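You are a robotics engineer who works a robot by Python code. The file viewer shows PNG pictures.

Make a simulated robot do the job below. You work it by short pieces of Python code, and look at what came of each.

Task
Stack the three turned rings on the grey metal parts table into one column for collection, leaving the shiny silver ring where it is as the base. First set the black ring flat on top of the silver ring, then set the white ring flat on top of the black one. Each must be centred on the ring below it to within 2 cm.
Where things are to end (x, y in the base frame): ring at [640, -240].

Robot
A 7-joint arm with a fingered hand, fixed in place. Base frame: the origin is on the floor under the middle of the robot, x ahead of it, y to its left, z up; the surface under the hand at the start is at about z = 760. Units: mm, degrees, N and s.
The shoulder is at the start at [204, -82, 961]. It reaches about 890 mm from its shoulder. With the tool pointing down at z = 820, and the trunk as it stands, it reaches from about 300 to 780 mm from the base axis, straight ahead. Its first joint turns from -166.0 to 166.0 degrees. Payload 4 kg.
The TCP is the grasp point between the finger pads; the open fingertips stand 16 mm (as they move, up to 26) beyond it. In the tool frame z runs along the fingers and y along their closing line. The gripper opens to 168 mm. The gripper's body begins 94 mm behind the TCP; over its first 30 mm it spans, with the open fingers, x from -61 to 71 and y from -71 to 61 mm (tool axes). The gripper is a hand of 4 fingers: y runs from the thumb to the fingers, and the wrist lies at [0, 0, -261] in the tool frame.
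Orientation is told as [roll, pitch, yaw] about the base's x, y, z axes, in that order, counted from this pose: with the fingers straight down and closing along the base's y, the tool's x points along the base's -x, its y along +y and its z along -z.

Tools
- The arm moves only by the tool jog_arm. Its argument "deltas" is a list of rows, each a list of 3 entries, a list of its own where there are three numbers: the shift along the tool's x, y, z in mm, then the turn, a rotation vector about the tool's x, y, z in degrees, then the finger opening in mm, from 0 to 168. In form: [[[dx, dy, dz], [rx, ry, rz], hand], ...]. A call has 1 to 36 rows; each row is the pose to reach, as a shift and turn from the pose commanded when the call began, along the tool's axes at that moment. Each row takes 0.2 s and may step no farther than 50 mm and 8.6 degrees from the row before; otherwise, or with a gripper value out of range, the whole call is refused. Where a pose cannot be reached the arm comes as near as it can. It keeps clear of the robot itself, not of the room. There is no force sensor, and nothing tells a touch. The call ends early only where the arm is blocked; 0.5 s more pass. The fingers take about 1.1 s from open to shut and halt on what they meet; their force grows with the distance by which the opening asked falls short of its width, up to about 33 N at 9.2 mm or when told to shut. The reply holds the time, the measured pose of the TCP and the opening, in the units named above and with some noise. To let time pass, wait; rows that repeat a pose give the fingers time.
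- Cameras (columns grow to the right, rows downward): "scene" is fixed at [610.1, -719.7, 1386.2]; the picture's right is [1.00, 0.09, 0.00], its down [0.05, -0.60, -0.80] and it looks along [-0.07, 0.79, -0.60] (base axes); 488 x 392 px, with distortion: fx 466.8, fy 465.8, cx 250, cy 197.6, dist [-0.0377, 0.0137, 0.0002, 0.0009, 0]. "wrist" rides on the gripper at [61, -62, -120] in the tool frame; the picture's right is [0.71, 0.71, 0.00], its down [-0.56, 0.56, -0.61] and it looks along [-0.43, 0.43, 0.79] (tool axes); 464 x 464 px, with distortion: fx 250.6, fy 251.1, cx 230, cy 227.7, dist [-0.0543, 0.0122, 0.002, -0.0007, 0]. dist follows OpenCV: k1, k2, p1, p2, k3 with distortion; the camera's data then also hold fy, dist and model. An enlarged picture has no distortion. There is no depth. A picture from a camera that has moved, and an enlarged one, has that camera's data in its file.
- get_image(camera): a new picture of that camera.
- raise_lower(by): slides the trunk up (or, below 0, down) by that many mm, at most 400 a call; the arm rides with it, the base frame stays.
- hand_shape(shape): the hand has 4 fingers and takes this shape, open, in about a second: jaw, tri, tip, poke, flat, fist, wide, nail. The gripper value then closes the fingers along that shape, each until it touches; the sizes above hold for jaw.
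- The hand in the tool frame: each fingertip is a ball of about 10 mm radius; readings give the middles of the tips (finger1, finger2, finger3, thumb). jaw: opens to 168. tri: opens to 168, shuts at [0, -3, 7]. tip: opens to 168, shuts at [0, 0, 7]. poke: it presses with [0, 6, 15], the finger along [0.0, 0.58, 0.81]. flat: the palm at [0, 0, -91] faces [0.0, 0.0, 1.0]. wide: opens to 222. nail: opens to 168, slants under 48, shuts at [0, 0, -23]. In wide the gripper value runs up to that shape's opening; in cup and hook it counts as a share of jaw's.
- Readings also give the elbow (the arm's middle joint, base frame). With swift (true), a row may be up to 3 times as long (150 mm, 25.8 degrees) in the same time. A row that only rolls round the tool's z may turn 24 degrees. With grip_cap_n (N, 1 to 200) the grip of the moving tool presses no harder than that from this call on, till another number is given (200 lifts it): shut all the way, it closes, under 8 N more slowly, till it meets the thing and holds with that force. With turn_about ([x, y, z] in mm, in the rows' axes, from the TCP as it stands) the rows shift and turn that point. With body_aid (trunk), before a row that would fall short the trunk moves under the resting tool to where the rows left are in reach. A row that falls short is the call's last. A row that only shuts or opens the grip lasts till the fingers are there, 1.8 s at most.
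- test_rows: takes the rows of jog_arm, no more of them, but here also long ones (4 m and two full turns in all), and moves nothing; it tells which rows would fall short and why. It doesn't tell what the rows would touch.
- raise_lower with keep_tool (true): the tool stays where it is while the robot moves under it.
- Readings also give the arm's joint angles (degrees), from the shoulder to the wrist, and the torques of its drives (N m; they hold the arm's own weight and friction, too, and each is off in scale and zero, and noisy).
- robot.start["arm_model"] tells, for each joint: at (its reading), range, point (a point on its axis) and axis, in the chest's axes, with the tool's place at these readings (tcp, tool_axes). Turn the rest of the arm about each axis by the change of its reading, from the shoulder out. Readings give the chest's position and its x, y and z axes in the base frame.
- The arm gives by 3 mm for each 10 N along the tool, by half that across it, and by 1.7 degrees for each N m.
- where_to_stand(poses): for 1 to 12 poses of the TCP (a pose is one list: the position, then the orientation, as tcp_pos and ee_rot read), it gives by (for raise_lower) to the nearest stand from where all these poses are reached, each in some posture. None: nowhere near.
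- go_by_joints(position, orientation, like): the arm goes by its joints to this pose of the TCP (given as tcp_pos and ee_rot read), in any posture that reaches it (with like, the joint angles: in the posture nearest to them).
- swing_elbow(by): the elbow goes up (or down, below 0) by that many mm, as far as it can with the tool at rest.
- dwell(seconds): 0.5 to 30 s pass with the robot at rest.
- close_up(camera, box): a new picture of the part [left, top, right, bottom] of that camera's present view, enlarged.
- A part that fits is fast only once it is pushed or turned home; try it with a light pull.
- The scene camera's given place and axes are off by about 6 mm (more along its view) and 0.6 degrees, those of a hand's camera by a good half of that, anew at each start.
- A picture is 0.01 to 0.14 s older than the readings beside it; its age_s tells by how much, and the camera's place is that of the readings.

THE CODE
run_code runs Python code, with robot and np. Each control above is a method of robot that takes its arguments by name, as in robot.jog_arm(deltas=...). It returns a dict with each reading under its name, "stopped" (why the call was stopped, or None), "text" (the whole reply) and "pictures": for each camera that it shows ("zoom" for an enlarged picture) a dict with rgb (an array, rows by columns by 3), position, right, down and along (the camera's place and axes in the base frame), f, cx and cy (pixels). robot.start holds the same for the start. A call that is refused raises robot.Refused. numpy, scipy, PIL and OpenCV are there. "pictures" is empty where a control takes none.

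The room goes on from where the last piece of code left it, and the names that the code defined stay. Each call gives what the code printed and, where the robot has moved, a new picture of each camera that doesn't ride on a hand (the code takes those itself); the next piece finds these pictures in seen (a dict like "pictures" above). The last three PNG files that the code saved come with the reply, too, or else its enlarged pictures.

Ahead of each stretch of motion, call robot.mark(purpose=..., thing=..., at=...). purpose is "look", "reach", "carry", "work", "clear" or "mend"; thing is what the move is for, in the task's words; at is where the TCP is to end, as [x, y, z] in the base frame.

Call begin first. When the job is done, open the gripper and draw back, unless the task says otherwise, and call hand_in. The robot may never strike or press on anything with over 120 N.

Request:
begin()

```text
The code runs in /workdir/runs/start0.
clock: 0.0
tcp_pos: [403.4, -120.1, 977.2]
ee_rot: [0.0, -0.1, 0.0]
gripper_width: 167.9
shape: jaw
fingertips: [[93.5, -0.6, 6.8], [-0.5, 93.0, 7.4], [-93.6, -0.4, 6.4], [0.3, -93.1, 6.8]]
joint angles: [29.7, -19.0, -25.4, 133.6, 0.0, 71.8, -100.7]
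joint torques: [0.06, -0.11, -3.04, -6.96, 0.05, -0.01, -0.01]
elbow: [124.4, -66.9, 1293.8]
trunk travel left (down, up): [-525.0, 65.0]
chest position: [0.5, -0.7, 1040.5]
chest axes: [[1.0, 0.0, 0.0], [0.0, 1.0, 0.0], [0.0, 0.0, 1.0]]
at 0 s; pictures: scene
```

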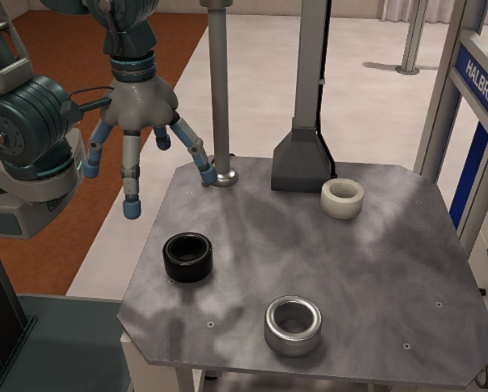

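```python
import numpy as np, cv2
from PIL import Image
print({k:(v if k!='pictures' else list(v)) for k,v in robot.start.items()})
s=robot.start['pictures']['scene']
print({k:v for k,v in s.items() if k!='rgb'})
w=robot.get_image(camera='wrist')
print(w['text'])
w0=w['pictures']['wrist']
print({k:v for k,v in w0.items() if k!='rgb'})
Image.fromarray(w0['rgb']).resize((928,928),Image.LANCZOS).save('w0.png')
Image.fromarray(s['rgb']).resize((488*3,392*3),Image.LANCZOS).save('s0.png')
```

```text
{'stopped': None, 'text': 'clock: 0.0\ntcp_pos: [403.4, -120.1, 977.2]\nee_rot: [0.0, -0.1, 0.0]\ngripper_width: 167.9\nshape: jaw\nfingertips: [[93.5, -0.6, 6.8], [-0.5, 93.0, 7.4], [-93.6, -0.4, 6.4], [0.3, -93.1, 6.8]]\njoint angles: [29.7, -19.0, -25.4, 133.6, 0.0, 71.8, -100.7]\njoint torques: [0.06, -0.11, -3.04, -6.96, 0.05, -0.01, -0.01]\nelbow: [124.4, -66.9, 1293.8]\ntrunk travel left (down, up): [-525.0, 65.0]\nchest position: [0.5, -0.7, 1040.5]\nchest axes: [[1.0, 0.0, 0.0], [0.0, 1.0, 0.0], [0.0, 0.0, 1.0]]', 'clock': 0.0, 'tcp_pos': [403.4, -120.1, 977.2], 'ee_rot': [0.0, -0.1, 0.0], 'gripper_width': 167.9, 'shape': 'jaw', 'fingertips': [[93.5, -0.6, 6.8], [-0.5, 93.0, 7.4], [-93.6, -0.4, 6.4], [0.3, -93.1, 6.8]], 'joint angles': [29.7, -19.0, -25.4, 133.6, 0.0, 71.8, -100.7], 'joint torques': [0.06, -0.11, -3.04, -6.96, 0.05, -0.01, -0.01], 'elbow': [124.4, -66.9, 1293.8], 'trunk travel left (down, up)': [-525.0, 65.0], 'chest position': [0.5, -0.7, 1040.5], 'chest axes': [[1.0, 0.0, 0.0], [0.0, 1.0, 0.0], [0.0, 0.0, 1.0]], 'pictures': ['scene', 'wrist'], 'arm_model': {'at': [29.69, -19.01, -25.41, 133.63, -0.01, 71.79, -100.67], 'range': [[-164.0, 164.0], [-135.0, 135.0], [-84.0, 118.0], [2.0, 147.0], [-84.0, 84.0], [-115.0, 115.0], [-172.0, 172.0]], 'point': [[60.0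, 0.0, -159.7], [204.2, -82.2, -79.7], [204.2, -82.2, 0.1], [125.5, -67.4, 252.4], [334.0, -106.7, 220.4], [403.9, -119.9, 197.0], [403.9, -119.9, 127.0]], 'axis': [[0.0, 0.0, -1.0], [0.0, 0.0, -1.0], [0.1852, 0.9827, 0.0], [0.1852, 0.9827, 0.0], [-0.3072, 0.0579, -0.9499], [0.1851, 0.9827, 0.0], [0.0, 0.0, -1.0]], 'slides': [False, False, False, False, False, False, False], 'tcp': [403.9, -119.9, -63.8], 'tool_axes': [[-1.0, -0.0001, 0.0], [-0.0001, 1.0, 0.0], [0.0, 0.0, -1.0]]}}
{'position': array([ 610.1, -719.7, 1386.2]), 'right': array([0.9964, 0.0853, 0.    ]), 'down': array([ 0.0515, -0.6014, -0.7973]), 'along': array([-0.068 ,  0.7944, -0.6036]), 'f': 466.8, 'cx': 250.0, 'cy': 197.6, 'fy': 465.8, 'dist': array([-0.0377,  0.0137,  0.0002,  0.0009,  0.    ]), 'model': 'radial', 'age_s': 0.032}
taken
{'position': array([ 341.3, -182.4, 1097.2]), 'right': array([-0.7072,  0.707 ,  0.0008]), 'down': array([0.5576, 0.5569, 0.6156]), 'along': array([ 0.4348,  0.4359, -0.788 ]), 'f': 250.6, 'cx': 230.0, 'cy': 227.7, 'fy': 251.1, 'dist': array([-0.0543,  0.0122,  0.002 , -0.0007,  0.    ]), 'model': 'radial', 'age_s': 0.041}
at 0 s; pictures: w0.png, s0.png
```

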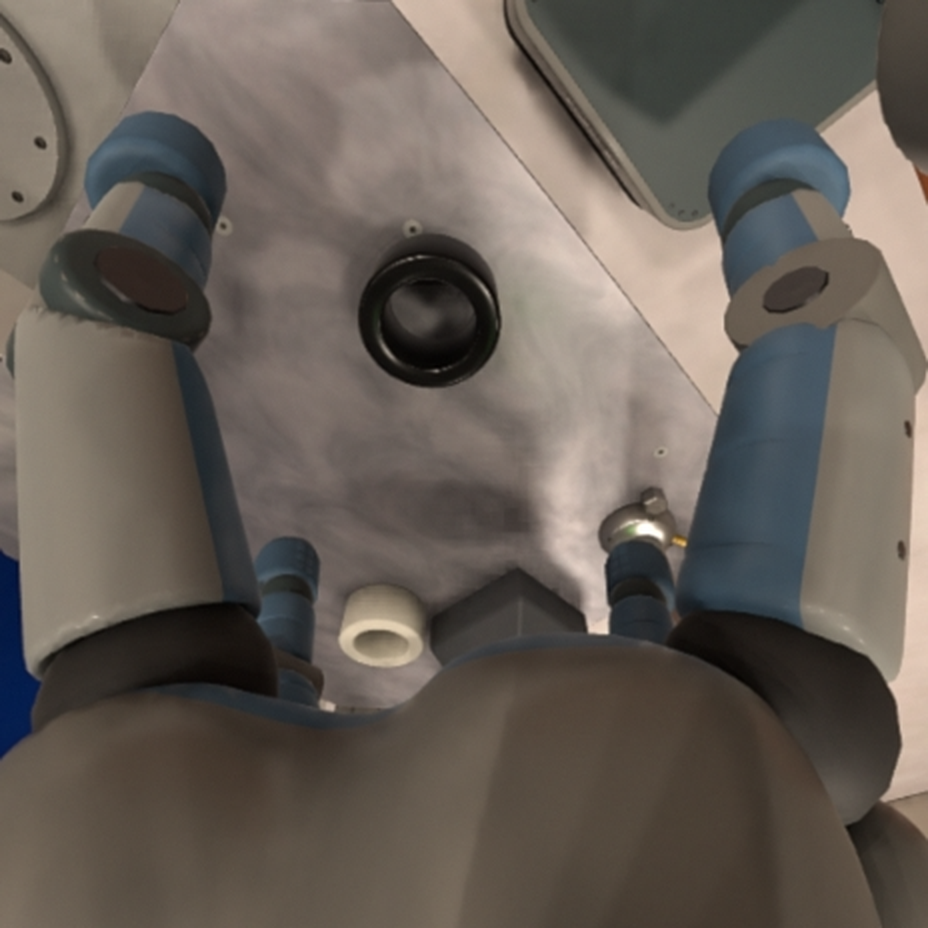

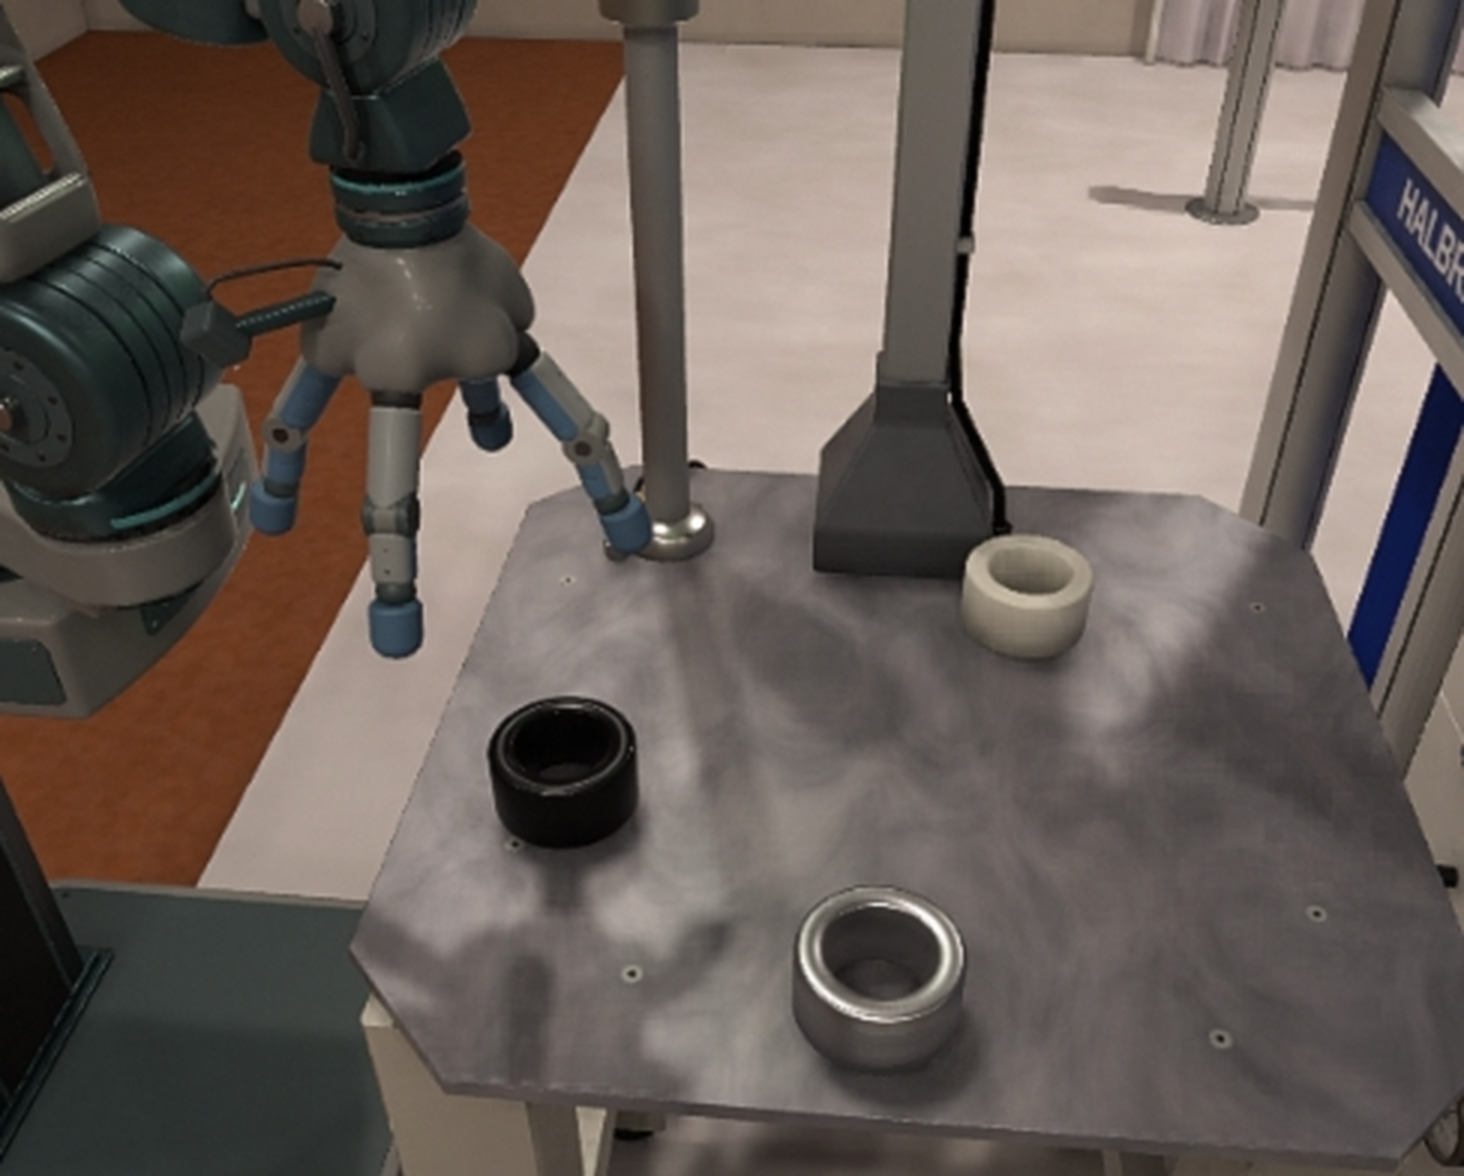

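```python
Z={}
for n,b in dict(black=[148,217,228,297],silver=[253,285,333,365],white=[302,158,382,238]).items():
    r=robot.close_up(camera='scene',box=b)
    p=r['pictures']['zoom']; Z[n]=p
    print(n,p['rgb'].shape,{k:v for k,v in p.items() if k!='rgb'})
    Image.fromarray(p['rgb']).resize((p['rgb'].shape[1]*2,p['rgb'].shape[0]*2),Image.LANCZOS).save(f'z_{n}.png')
```

```text
black (392, 488, 3) {'position': array([ 610.1, -719.7, 1386.2]), 'right': array([0.9964, 0.0853, 0.    ]), 'down': array([ 0.0515, -0.6014, -0.7973]), 'along': array([-0.068 ,  0.7944, -0.6036]), 'f': 2269.6, 'cx': 546.3, 'cy': -94.5, 'age_s': 0.032}
silver (392, 488, 3) {'position': array([ 610.1, -719.7, 1386.2]), 'right': array([0.9964, 0.0853, 0.    ]), 'down': array([ 0.0515, -0.6014, -0.7973]), 'along': array([-0.068 ,  0.7944, -0.6036]), 'f': 2257.9, 'cx': 35.1, 'cy': -424.1, 'age_s': 0.032}
white (392, 488, 3) {'position': array([ 610.1, -719.7, 1386.2]), 'right': array([0.9964, 0.0853, 0.    ]), 'down': array([ 0.0515, -0.6014, -0.7973]), 'along': array([-0.068 ,  0.7944, -0.6036]), 'f': 2274.3, 'cx': -205.3, 'cy': 193.9, 'age_s': 0.032}
at 0 s; pictures: z_black.png, z_silver.png, z_white.png
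```

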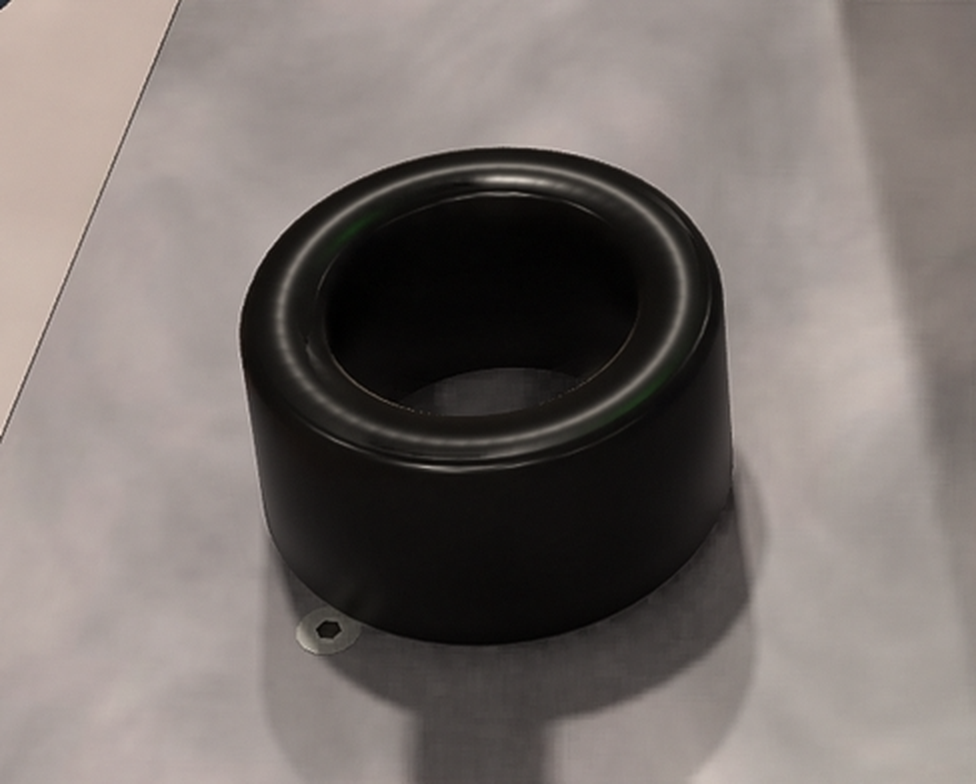

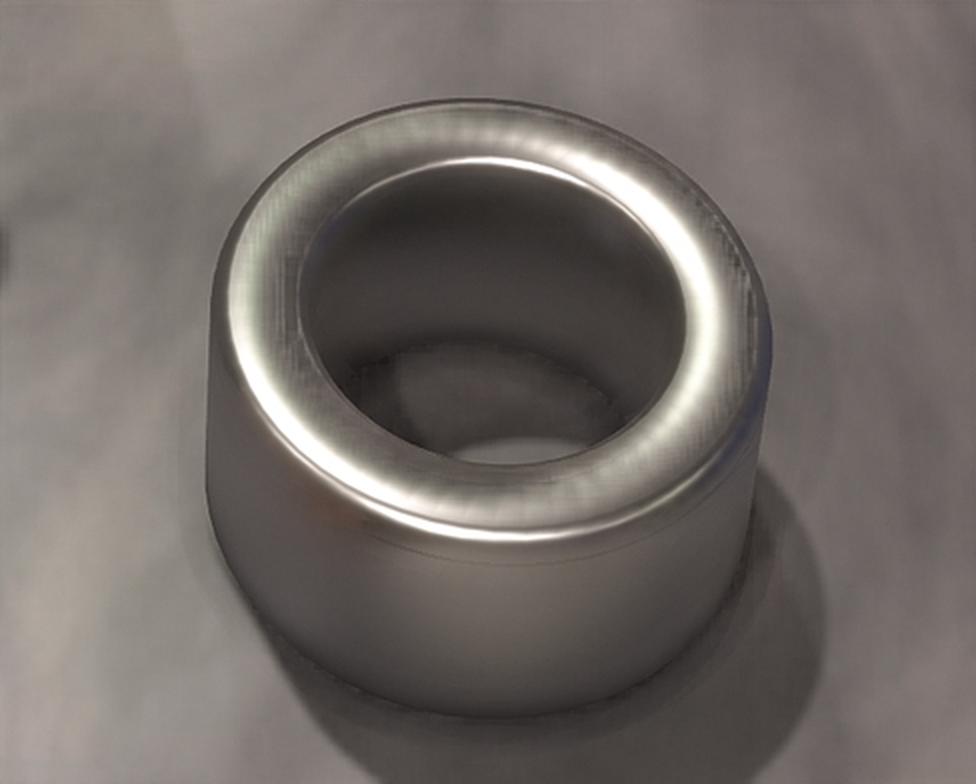

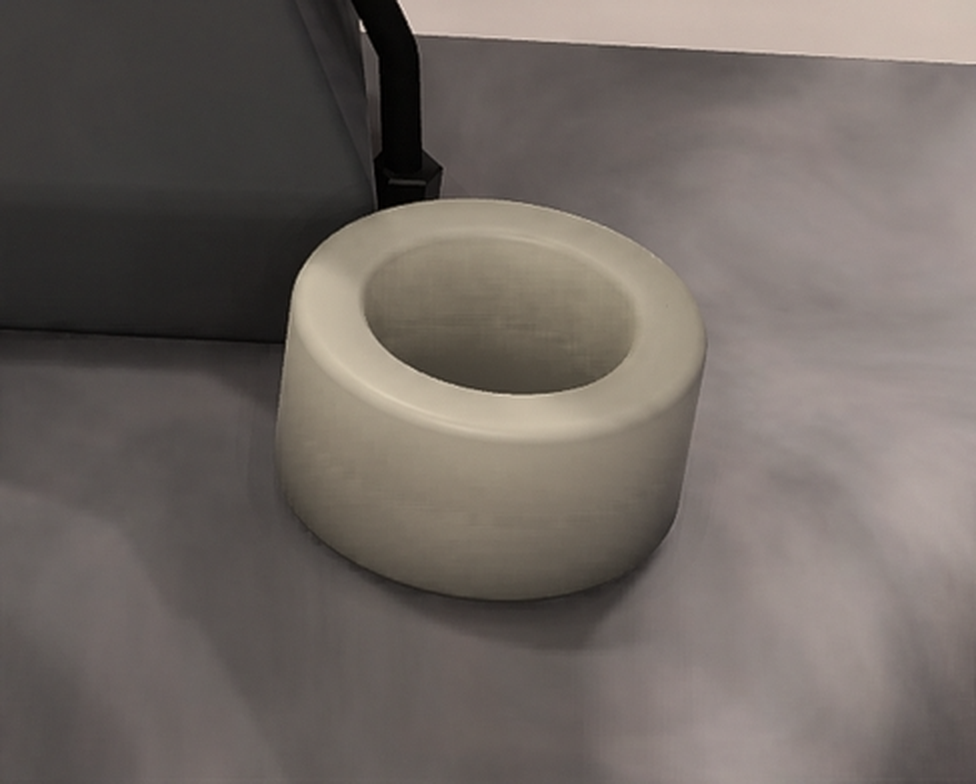

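```python
W={}
for n,b in dict(black=[165,105,265,205],white=[150,270,240,360], far=[140,220,360,440]).items():
    r=robot.close_up(camera='wrist',box=b)
    p=r['pictures']['zoom']; W[n]=p
    print(n,p['rgb'].shape,{k:v for k,v in p.items() if k!='rgb'})
    Image.fromarray(p['rgb']).resize((p['rgb'].shape[1]*2,p['rgb'].shape[0]*2),Image.LANCZOS).save(f'wz_{n}.png')
```

```text
black (464, 464, 3) {'position': array([ 341.3, -182.4, 1097.2]), 'right': array([-0.7072,  0.707 ,  0.0008]), 'down': array([0.5576, 0.5569, 0.6156]), 'along': array([ 0.4348,  0.4359, -0.788 ]), 'f': 1139.1, 'cx': 301.3, 'cy': 567.2, 'age_s': 0.041}
white (464, 464, 3) {'position': array([ 341.3, -182.4, 1097.2]), 'right': array([-0.7072,  0.707 ,  0.0008]), 'down': array([0.5576, 0.5569, 0.6156]), 'along': array([ 0.4348,  0.4359, -0.788 ]), 'f': 1264.8, 'cx': 411.4, 'cy': -213.2, 'age_s': 0.041}
far (464, 464, 3) {'position': array([ 341.3, -182.4, 1097.2]), 'right': array([-0.7072,  0.707 ,  0.0008]), 'down': array([0.5576, 0.5569, 0.6156]), 'along': array([ 0.4348,  0.4359, -0.788 ]), 'f': 507.8, 'cx': 188.7, 'cy': 16.6, 'age_s': 0.041}
at 0 s; pictures: wz_black.png, wz_white.png, wz_far.png
```

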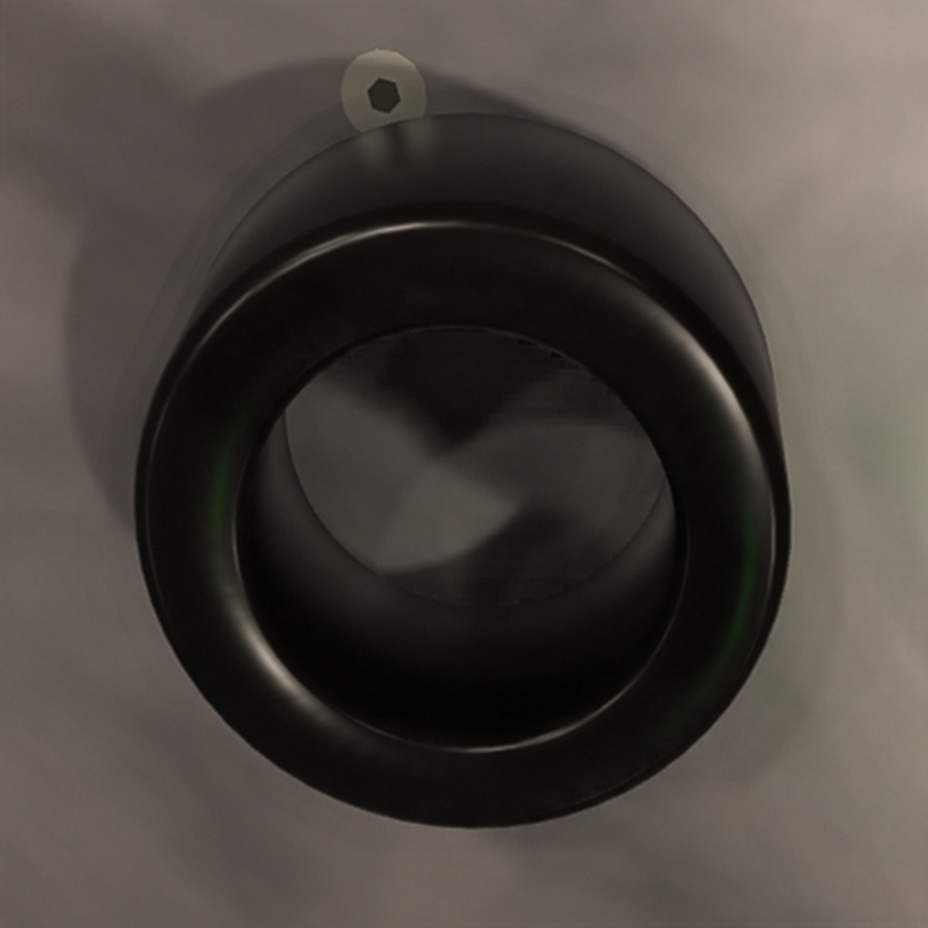

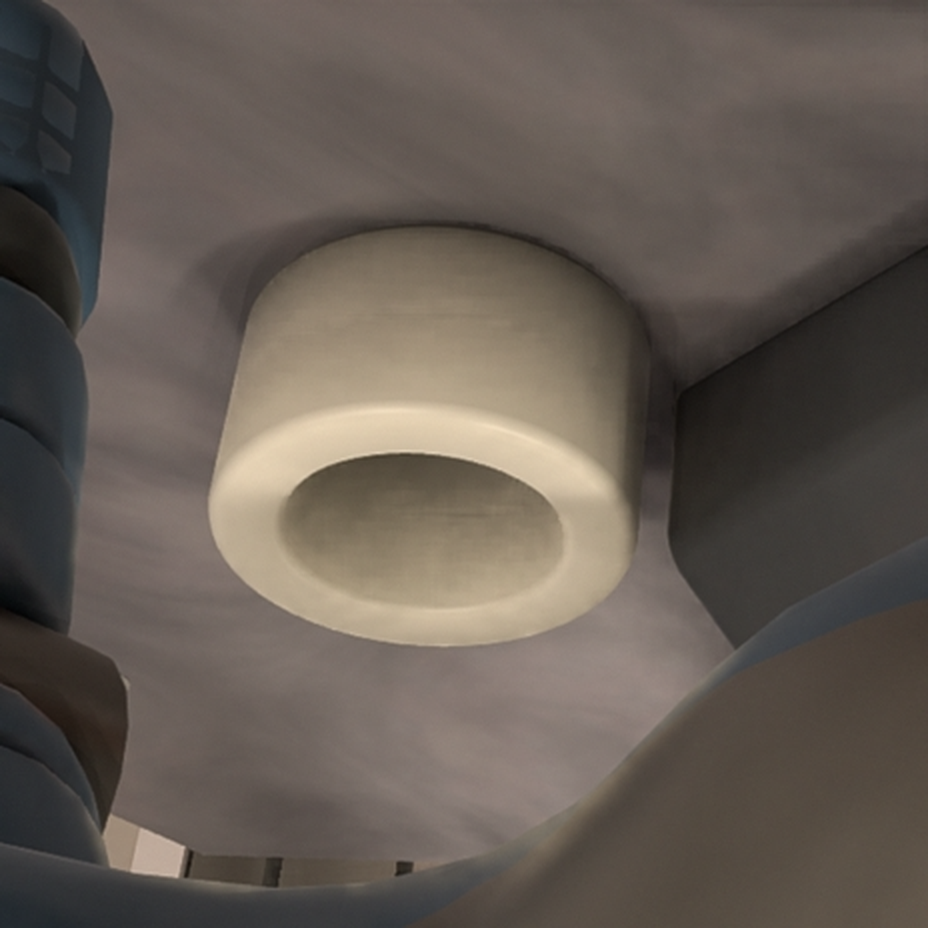

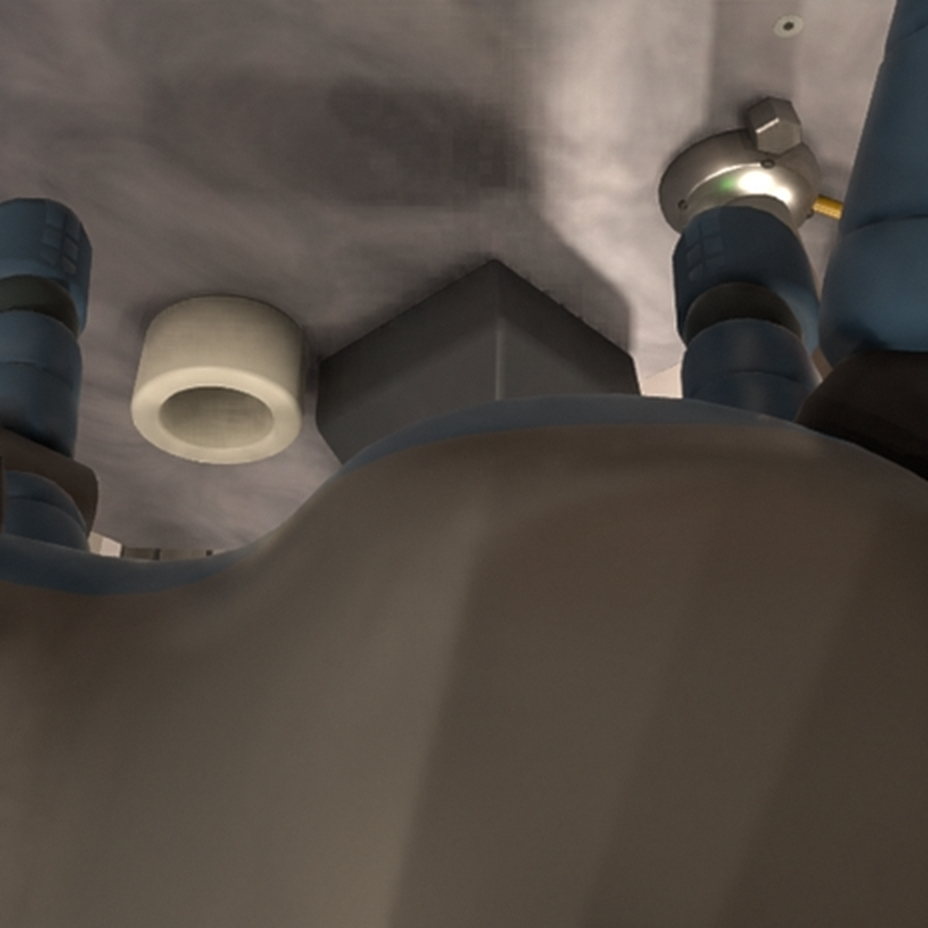

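```python
from scipy.optimize import least_squares
from scipy.spatial import ConvexHull
from scipy.spatial.transform import Rotation as Rot
def ray(p,u,v,sc=1):
    u=(u+.5)/sc-.5; v=(v+.5)/sc-.5
    x=(u-p['cx'])/p['f']; y=(v-p['cy'])/p.get('fy',p['f'])
    if p.get('dist') is not None:
        x,y=cv2.undistortPoints(np.array([[[x,y]]],float),np.eye(3),np.array(p['dist'],float))[0,0]
    d=x*p['right']+y*p['down']+p['along']
    return np.array(p['position'],float),d/np.linalg.norm(d)
def proj(p,X,sc=1):
    X=np.atleast_2d(X)-p['position']
    z=X@p['along']; x=X@p['right']/z; y=X@p['down']/z
    if p.get('dist') is not None:
        k1,k2,p1,p2,k3=p['dist']; r2=x*x+y*y; g=1+k1*r2+k2*r2**2
        x,y=x*g+2*p1*x*y+p2*(r2+2*x*x), y*g+p1*(r2+2*y*y)+2*p2*x*y
    uv=np.c_[p['cx']+p['f']*x,p['cy']+p.get('fy',p['f'])*y]
    return (uv+.5)*sc-.5
def onz(p,u,v,z,sc=1):
    o,d=ray(p,u,v,sc); return o+d*(z-o[2])/d[2]
def tri(*rs):
    A=sum(np.eye(3)-np.outer(d,d) for o,d in rs); b=sum((np.eye(3)-np.outer(d,d))@o for o,d in rs)
    X=np.linalg.solve(A,b); return X.round(1),[round(float(np.linalg.norm(np.cross(X-o,d))),1) for o,d in rs]
print('screw',tri(ray(Z['black'],328,630,2),ray(W['black'],384,96,2)))
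print('screw2',tri(ray(s,631,973,3),ray(w0,224,226,2)))
print('screw3',tri(ray(s,567,580,3),ray(W['far'],788,26,2)))
print('post corner',tri(ray(s,813,571,3),ray(W['far'],495,260,2)))
def ringpts(x,y,z0,R,H,f=3.):
    a=np.linspace(0,2*np.pi,120,endpoint=False); P=[]
    for t in np.linspace(0,np.pi/2,5):
        r=R-f+f*np.cos(t)
        for z in (z0+f-f*np.sin(t), z0+H-f+f*np.sin(t)):
            P.append(np.c_[x+r*np.cos(a),y+r*np.sin(a),np.full(len(a),z)])
    return np.vstack(P)
def silres(p,pts,par,sc=2):
    uv=proj(p,ringpts(*par),sc); h=ConvexHull(uv).equations
    return (np.array(pts,float)@h[:,:2].T+h[:,2]).max(1)
S=dict(
 black=[(500,147),(400,162),(300,222),(240,330),(250,440),(268,535),(320,602),(400,636),(480,645),(600,623),(700,552),(733,470),(724,300),(690,222),(600,163)],
 silver=[(480,98),(380,114),(280,170),(212,290),(206,480),(240,590),(330,675),(500,717),(640,685),(735,585),(757,470),(772,340),(740,235),(660,153),(570,110)],
 white=[(480,198),(380,211),(310,256),(288,320),(279,460),(300,520),(400,581),(510,600),(620,574),(675,515),(692,430),(707,335),(680,275),(590,218)])
SW=dict(
 black=[(470,112),(330,148),(230,235),(165,370),(135,505),(165,635),(280,770),(470,828),(640,780),(750,665),(791,520),(775,390),(735,270),(620,155)],
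 white=[(420,226),(330,243),(260,295),(235,390),(209,505),(240,575),(330,627),(450,646),(560,623),(625,572),(642,460),(650,345),(610,282),(520,238)])
for n in S:
    for z0 in (755,760,765):
        r=least_squares(lambda q:silres(Z[n],S[n],(q[0],q[1],z0,q[2],q[3])),[*onz(Z[n],490,400,785,2)[:2],45,50])
        print(n,'scene',z0,r.x.round(1),np.std(r.fun).round(2))
        if n in SW:
            r=least_squares(lambda q:silres(W[n],SW[n],(q[0],q[1],z0,q[2],q[3])),r.x)
            print(n,'wrist',z0,r.x.round(1),np.std(r.fun).round(2))
```

```text
screw (array([ 419.5, -147. ,  751.2]), [2.7, 2.7])
screw2 (array([ 503.8, -236.9,  752.7]), [2.1, 2.1])
screw3 (array([400.7, 119.8, 757.4]), [4.6, 4.6])
post corner (array([585. , 144.1, 760. ]), [4.4, 4.4])
black scene 755 [ 443.1 -110.9   45.3   46.1] 1.78
black wrist 755 [ 445.6 -104.9   45.    47.3] 1.73
black scene 760 [ 444.4 -115.8   44.9   45.8] 1.78
black wrist 760 [ 444.1 -106.    44.3   46.7] 1.73
black scene 765 [ 445.7 -120.6   44.6   45.5] 1.77
black wrist 765 [ 442.5 -107.2   43.6   46.1] 1.73
silver scene 755 [ 637.7 -250.7   45.    47.2] 1.68
silver scene 760 [ 637.5 -254.4   44.7   46.9] 1.68
silver scene 765 [ 637.3 -258.2   44.3   46.6] 1.68
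white scene 755 [739.4  94.9  44.7  47. ] 1.29
white wrist 755 [745.4 103.2  45.   47.3] 1.12
white scene 760 [738.4  88.4  44.3  46.6] 1.29
white wrist 760 [739.4  99.1  44.4  46.7] 1.12
white scene 765 [737.4  82.   44.   46.3] 1.29
white wrist 765 [733.5  94.9  43.7  46. ] 1.12
at 0 s; pictures: none, as the robot has not moved
```

```python
for n,b in dict(hand=[70,110,230,230],post=[255,100,385,225],up=[180,0,400,180]).items():
    r=robot.close_up(camera='scene',box=b)
    p=r['pictures']['zoom']; Z[n]=p
    im=np.array(Image.fromarray(p['rgb']).resize((p['rgb'].shape[1]*3,p['rgb'].shape[0]*3),Image.LANCZOS))
    if n=='hand':
        R0=np.diag([-1.,1,-1]); T=np.array(robot.start['tcp_pos'])+np.array(robot.start['fingertips'])@R0.T
        for q in proj(p,T,3): cv2.circle(im,tuple(int(round(a)) for a in q),4,(255,0,0),-1); print(q)
    Image.fromarray(im).save(f'z_{n}.png')
```

```text
[240.97099849 591.03466349]
[886.20556934 347.462628  ]
[1290.99349865  639.67243859]
[611.84819408 944.34182045]
at 0 s; pictures: z_hand.png, z_post.png, z_up.png
```

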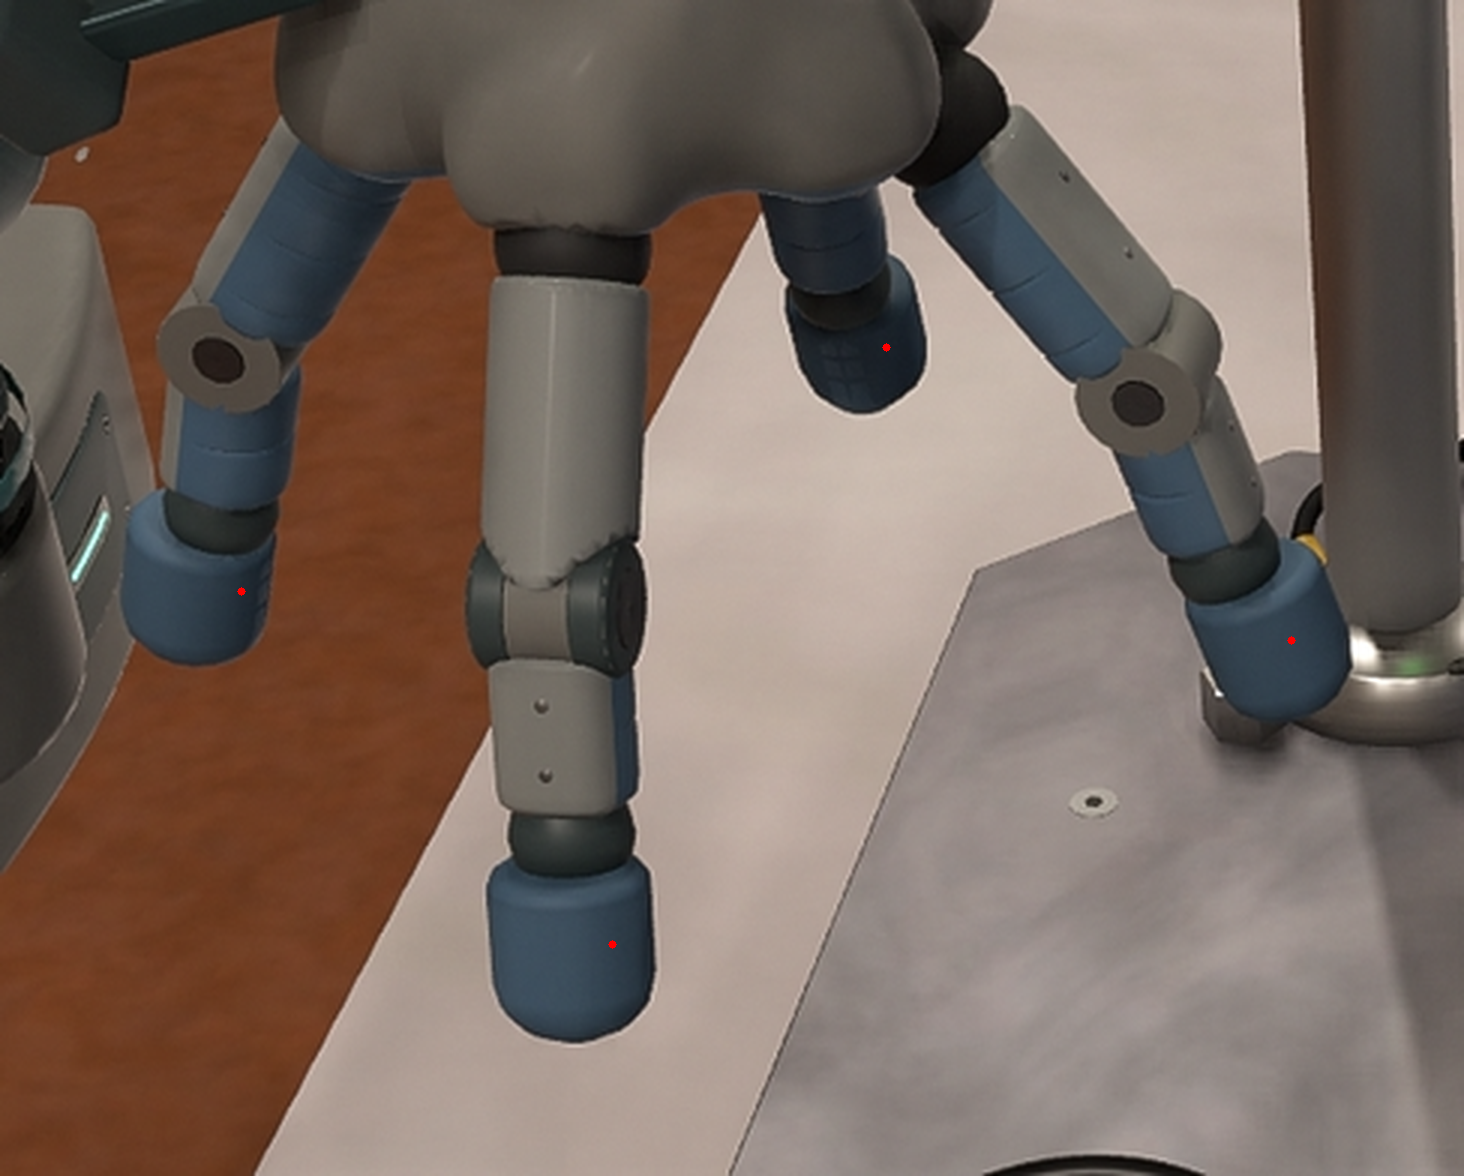

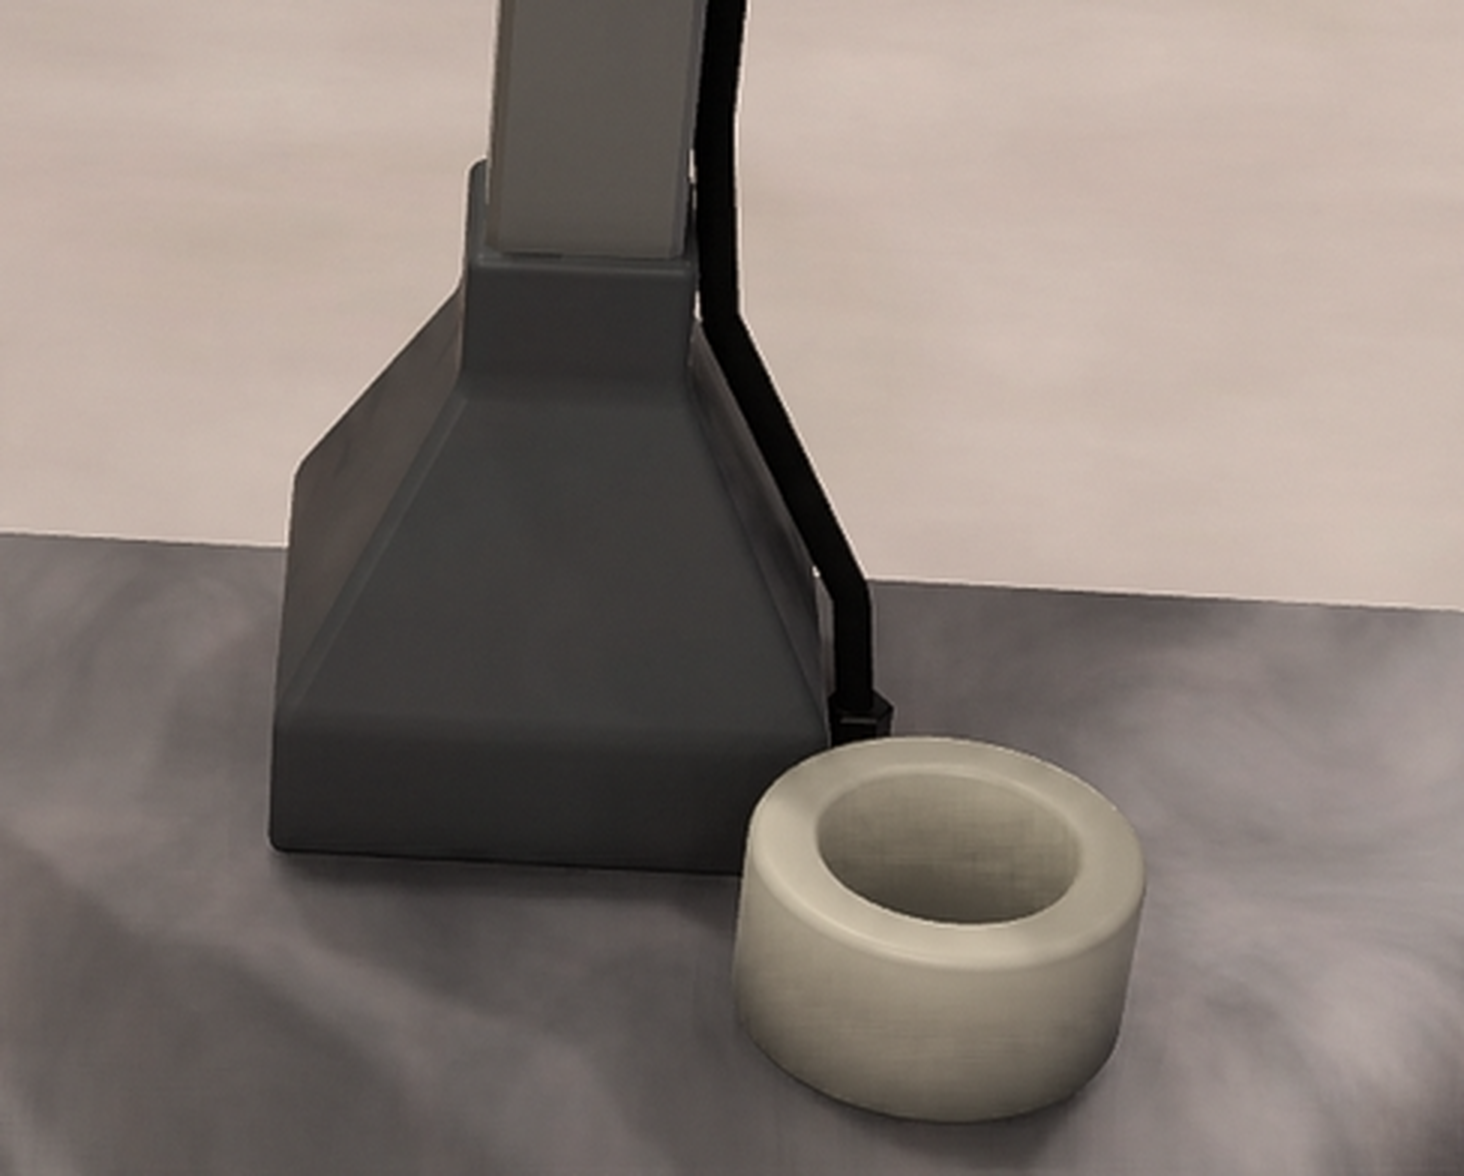

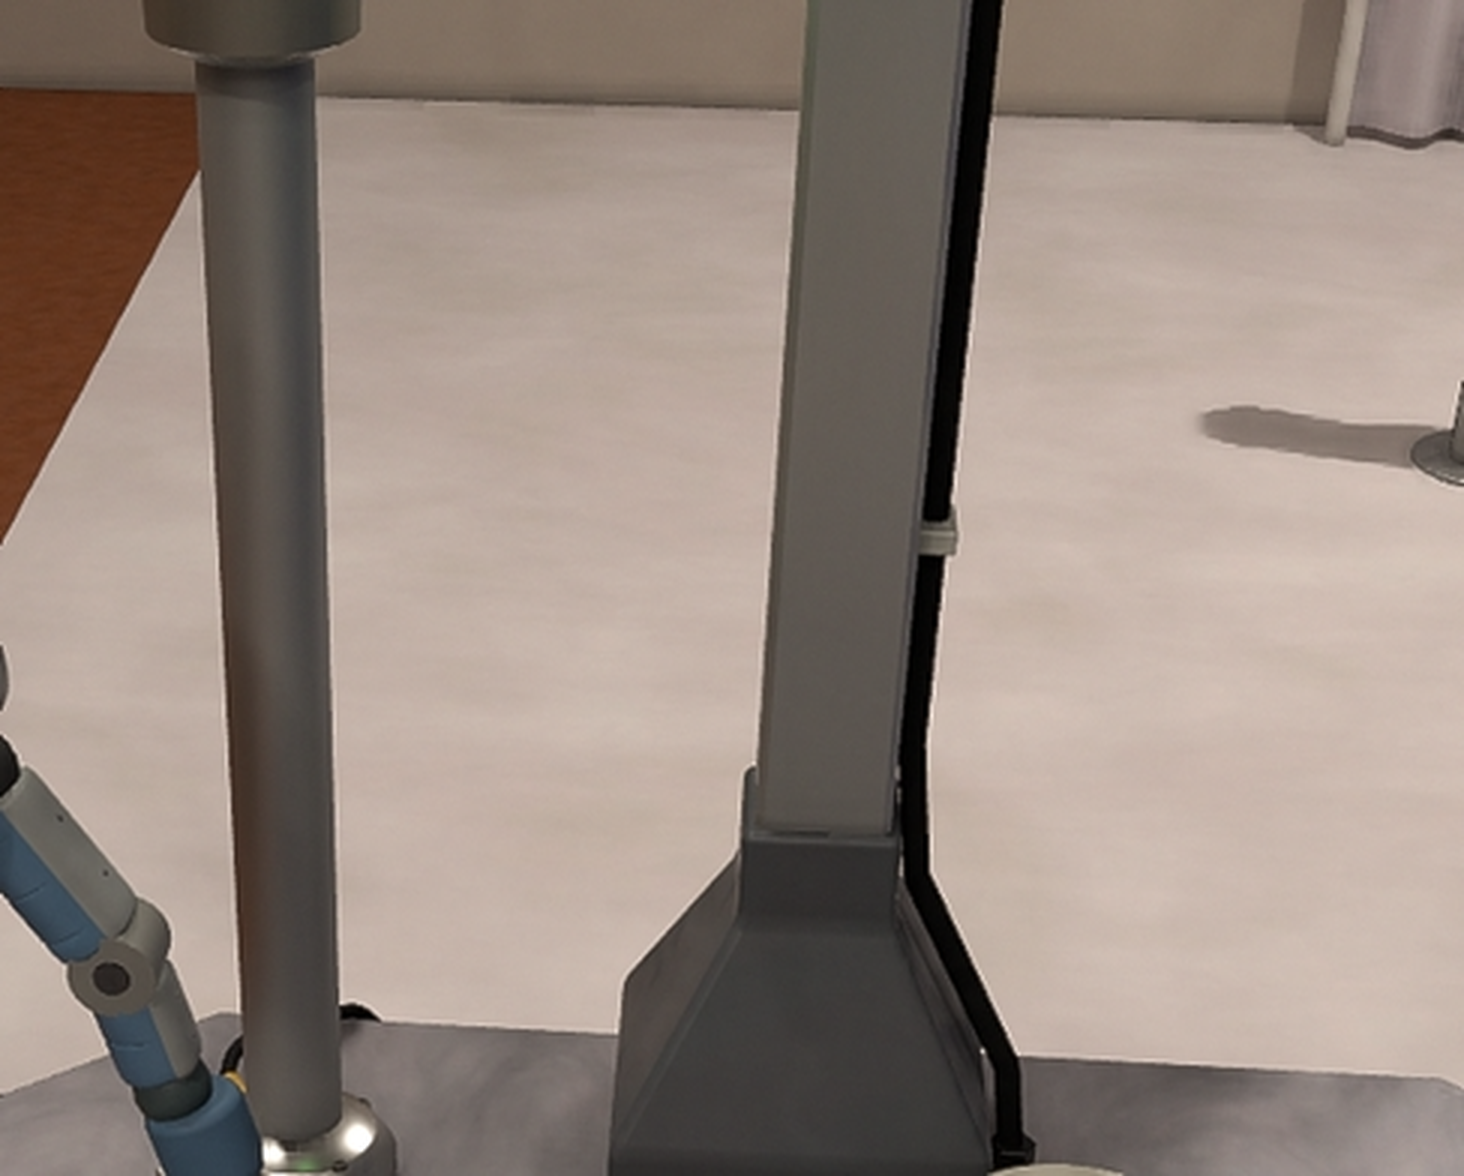

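```python
def adj(p,d):
    q=dict(p); Rm=np.array([p['right'],p['down'],p['along']]).T
    Rn=Rm@Rot.from_rotvec(np.radians(d[3:])).as_matrix()
    q['position']=np.array(p['position'])+Rm@d[:3]; q['right'],q['down'],q['along']=Rn.T
    return q
tips0=T.copy(); tipuv=np.array([(196,598),(859,352),(1273,649),(572,965)])
pairs=[((Z['black'],328,630,2),(W['black'],384,96,2),1.5,1.5),((s,631,973,3),(w0,224,226,2),1.5,1.5),((Z['hand'],1093,802,3),(W['far'],788,26,2),2,1.5),((Z['post'],270,851,3),(W['far'],495,258,2),5,3)]
def res(q,extra=None):
    ds,dw=q[:6],q[6:12]; z0,R=q[12:14]; H=dict(zip(['black','silver','white'],q[14:17])); C=dict(zip(['black','silver','white'],q[17:23].reshape(3,2))); P=q[23:31].reshape(-1,2)
    r=[ds/np.array([4,4,7,.4,.4,.4]),dw/np.array([2.5,2.5,4,.25,.25,.25]),[(z0-758)/6]]
    for n in S: r.append(silres(adj(Z[n],ds),S[n],(*C[n],z0,R,H[n]))/3)
    for n in SW: r.append(silres(adj(W[n],dw),SW[n],(*C[n],z0,R,H[n]))/3)
    r.append(((proj(adj(Z['hand'],ds),tips0,3)-tipuv)/[6,10]).ravel())
    for (a,b,sa,sb),xy in zip(pairs,P):
        X=[*xy,z0]
        r.append((proj(adj(a[0],ds),X,a[3])[0]-a[1:3])/sa); r.append((proj(adj(b[0],dw),X,b[3])[0]-b[1:3])/sb)
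    return np.concatenate(r)
q0=np.r_[np.zeros(12),755,45,47,47,47,445,-107,640,-248,742,100,420,-147,504,-237,400,120,585,144]
r=least_squares(res,q0); q=r.x
sd=np.sqrt(np.diag(np.linalg.inv(r.jac.T@r.jac)))
np.set_printoptions(suppress=True,precision=2,linewidth=150)
print(q,sd,r.cost,sep='\n')
ds,dw,z0=q[:6],q[6:12],q[12]
print('post corners',onz(adj(Z['post'],ds),270,851,z0,3),onz(adj(Z['post'],ds),740,875,z0,3),onz(adj(W['white'],dw),678,390,z0,2),onz(adj(W['far'],dw),633,358,z0,2))
print('pole',onz(adj(s,ds),665,530,z0+10,3))
def toolR(yaw,pitch=0,roll=0): return Rot.from_euler('xyz',[roll,pitch,yaw],degrees=True).as_matrix()@np.diag([-1.,1,-1])
print(robot.where_to_stand(poses=[[[447,-106,780],[0,0,0]],[[642,-248,830],[0,0,0]],[[744,100,780],[0,0,-15]],[[744,100,890],[0,0,-15]]])['text'])
```

```text
[  -0.66    2.47   11.1     0.39    0.29    0.04   -1.12    0.86    3.95    0.14   -0.09   -0.26  756.8    44.46   46.47   46.97   46.52  447.45
 -105.62  639.34 -244.85  741.94   99.98  423.16 -146.34  506.07 -234.22  405.18  121.63  588.4   148.  ]
[2.39 2.26 4.06 0.17 0.18 0.15 2.19 1.15 1.76 0.14 0.19 0.18 2.88 0.33 0.59 0.72 0.6  0.98 2.62 1.56 2.33 2.37 4.09 1.04 2.46 1.25 2.34 1.38 4.09
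 1.89 4.54]
16.245041343742628
post corners [587.87 147.89 756.8 ] [701.33 147.56 756.8 ] [718.18 146.91 756.8 ] [590.89 267.93 756.8 ]
pole [470.9  180.27 766.8 ]
Traceback (most recent call last):
  File "code6", line 28, in <module>
    print(robot.where_to_stand(poses=[[[447,-106,780],[0,0,0]],[[642,-248,830],[0,0,0]],[[744,100,780],[0,0,-15]],[[744,100,890],[0,0,-15]]])['text'])
          ~~~~~~~~~~~~~~~~~~~~^^^^^^^^^^^^^^^^^^^^^^^^^^^^^^^^^^^^^^^^^^^^^^^^^^^^^^^^^^^^^^^^^^^^^^^^^^^^^^^^^^^^^^^^^^^^^^^^^^^^^^^^^^^^^^^
Refused: a pose must be a list of 6 entries
at 0 s; pictures: none, as the robot has not moved
```

```python
cmd=dict(p=np.array([403.7,-120.0,977.0]),yaw=0.,g=168.)
def mkrows(poses,c=None):
    c=c or cmd; R0=toolR(c['yaw']); rows=[]
    for p,yaw,g in poses:
        d=R0.T@(np.array(p,float)-c['p']); rv=Rot.from_matrix(R0.T@toolR(yaw)).as_rotvec(degrees=True)
        rows.append([[round(float(a),2) for a in d],[round(float(a),3) for a in rv],round(float(g),1)])
    return rows
def path(way,yaw=None,g=None,vmax=38,blend=45,gspan=(0,.8),yspan=(0,.85),n=None):
    P=[cmd['p']]+[np.array(w,float) for w in way]; pts=[P[0]]
    for a,b,c in zip(P,P[1:],P[2:]):
        la,lc=np.linalg.norm(a-b),np.linalg.norm(c-b)
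        ra=min(blend,la*(.75 if a is P[0] else .5)); rc=min(blend,lc*(.75 if c is P[-1] else .5))
        A=b+(a-b)/la*ra; C=b+(c-b)/lc*rc
        pts+=[(1-t)**2*A+2*t*(1-t)*b+t*t*C for t in np.linspace(0,1,20)]
    pts.append(P[-1]); pts=np.array(pts)
    L=np.r_[0,np.cumsum(np.linalg.norm(np.diff(pts,axis=0),axis=1)+1e-9)]
    n=n or max(3,int(np.ceil(L[-1]/vmax*np.pi/2)))
    out=[]; yaw=cmd['yaw'] if yaw is None else yaw; g=cmd['g'] if g is None else g
    def ss(u,sp):
        u=np.clip((u-sp[0])/(sp[1]-sp[0]),0,1); return u*u*(3-2*u)
    for i in range(1,n+1):
        u=(1-np.cos(np.pi*i/n))/2
        p=np.array([np.interp(u*L[-1],L,pts[:,k]) for k in range(3)])
        gg=cmd['g']+(g-cmd['g'])*np.clip((i/n-gspan[0])/(gspan[1]-gspan[0]),0,1)
        out.append((p,cmd['yaw']+(yaw-cmd['yaw'])*ss(u,yspan),gg))
    return out
def go(poses,**k):
    r=robot.jog_arm(deltas=mkrows(poses),**k)
    cmd.update(p=np.array(poses[-1][0],float),yaw=poses[-1][1],g=poses[-1][2])
    print(r['text']); print('stopped',r['stopped'],'cmd',cmd)
    return r
route=[((447,-106,860),0,120),((447,-106,792),0,120),((447,-106,870),0,120),((639,-245,870),0,120),((639,-245,839),0,120),((639,-245,915),0,120),((742,100,860),-10,120),((742,100,792),-10,120),((730,70,880),-10,120),((639,-245,920),-10,120),((639,-245,886),-10,120),((639,-245,990),-10,120)]
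print(robot.test_rows(deltas=mkrows(route))['text'])
print(robot.where_to_stand(poses=[[*p,0,0,y] for p,y,g in route])['text'])
```

```text
every row is in reach
fingertips at the last pose, as now bent (base frame): [[548.0, -229.0, 983.0], [655.0, -153.0, 983.0], [731.0, -261.0, 983.0], [623.0, -336.0, 983.0]]
by: 0.0
at 0 s; pictures: scene
```

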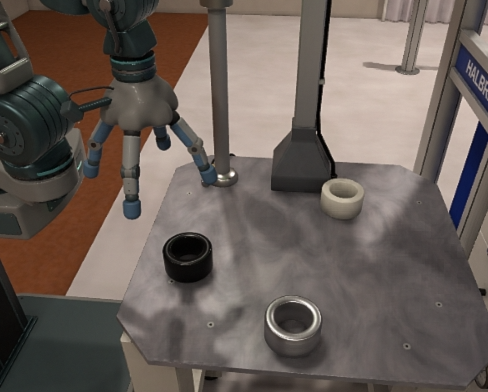

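```python
robot.mark(purpose='reach',thing='black ring',at=[447,-106,792])
r1=go(path([(447,-106,905),(447,-106,850)],g=122))
w1=robot.get_image(camera='wrist')['pictures']['wrist']
def ringdraw(p,rings,sc=2,name='o.png'):
    im=np.array(Image.fromarray(p['rgb']).resize((p['rgb'].shape[1]*sc,p['rgb'].shape[0]*sc),Image.LANCZOS))
    for par in rings:
        X=ringpts(*par)
        if ((X-p['position'])@p['along']).min()<10: continue
        uv=proj(p,X,sc); 
        for a in uv[ConvexHull(uv).vertices][::4]: 
            if abs(a).max()<5000: cv2.circle(im,tuple(int(round(b)) for b in a),1,(255,0,0),-1)
    Image.fromarray(im).save(name)
rings=dict(black=(447.4,-105.6,756.8,44.5,46.6),silver=(639.3,-244.9,756.8,44.5,46.8),white=(742,100,756.8,44.5,46.6))
ringdraw(adj(w1,dw),[rings['black']],2,'w1.png')
print({k:v for k,v in w1.items() if k!='rgb'})
```

```text
clock: 1.8
tcp_pos: [447.1, -106.6, 850.6]
ee_rot: [0.0, -0.1, 0.0]
gripper_width: 120.7
shape: jaw
fingertips: [[68.1, 0.0, 7.1], [0.3, 68.5, 6.9], [-68.1, 0.3, 7.4], [-0.3, -69.1, 7.7]]
joint angles: [26.0, -18.1, -2.2, 141.3, 0.0, 40.9, -97.9]
joint torques: [0.12, -0.28, -6.47, -5.11, 0.12, -0.09, -0.01]
elbow: [236.8, -77.9, 1305.3]
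joints allow a turn about the tool's z of: [300.0, -80.0]
trunk travel left (down, up): [-525.0, 65.0]
chest position: [0.4, -0.7, 1040.5]
chest axes: [[1.0, 0.0, 0.0001], [0.0, 1.0, 0.0], [-0.0001, 0.0, 1.0]]
stopped None cmd {'p': array([ 447., -106.,  850.]), 'yaw': np.float64(0.0), 'g': np.float64(122.0)}
{'position': array([ 385.4, -167.9,  970.1]), 'right': array([-0.71,  0.71,  0.  ]), 'down': array([0.56, 0.56, 0.61]), 'along': array([ 0.43,  0.44, -0.79]), 'f': 250.6, 'cx': 230.0, 'cy': 227.7, 'fy': 251.1, 'dist': array([-0.05,  0.01,  0.  , -0.  ,  0.  ]), 'model': 'radial', 'age_s': 0.03}
at 2 s; pictures: scene, w1.png
```

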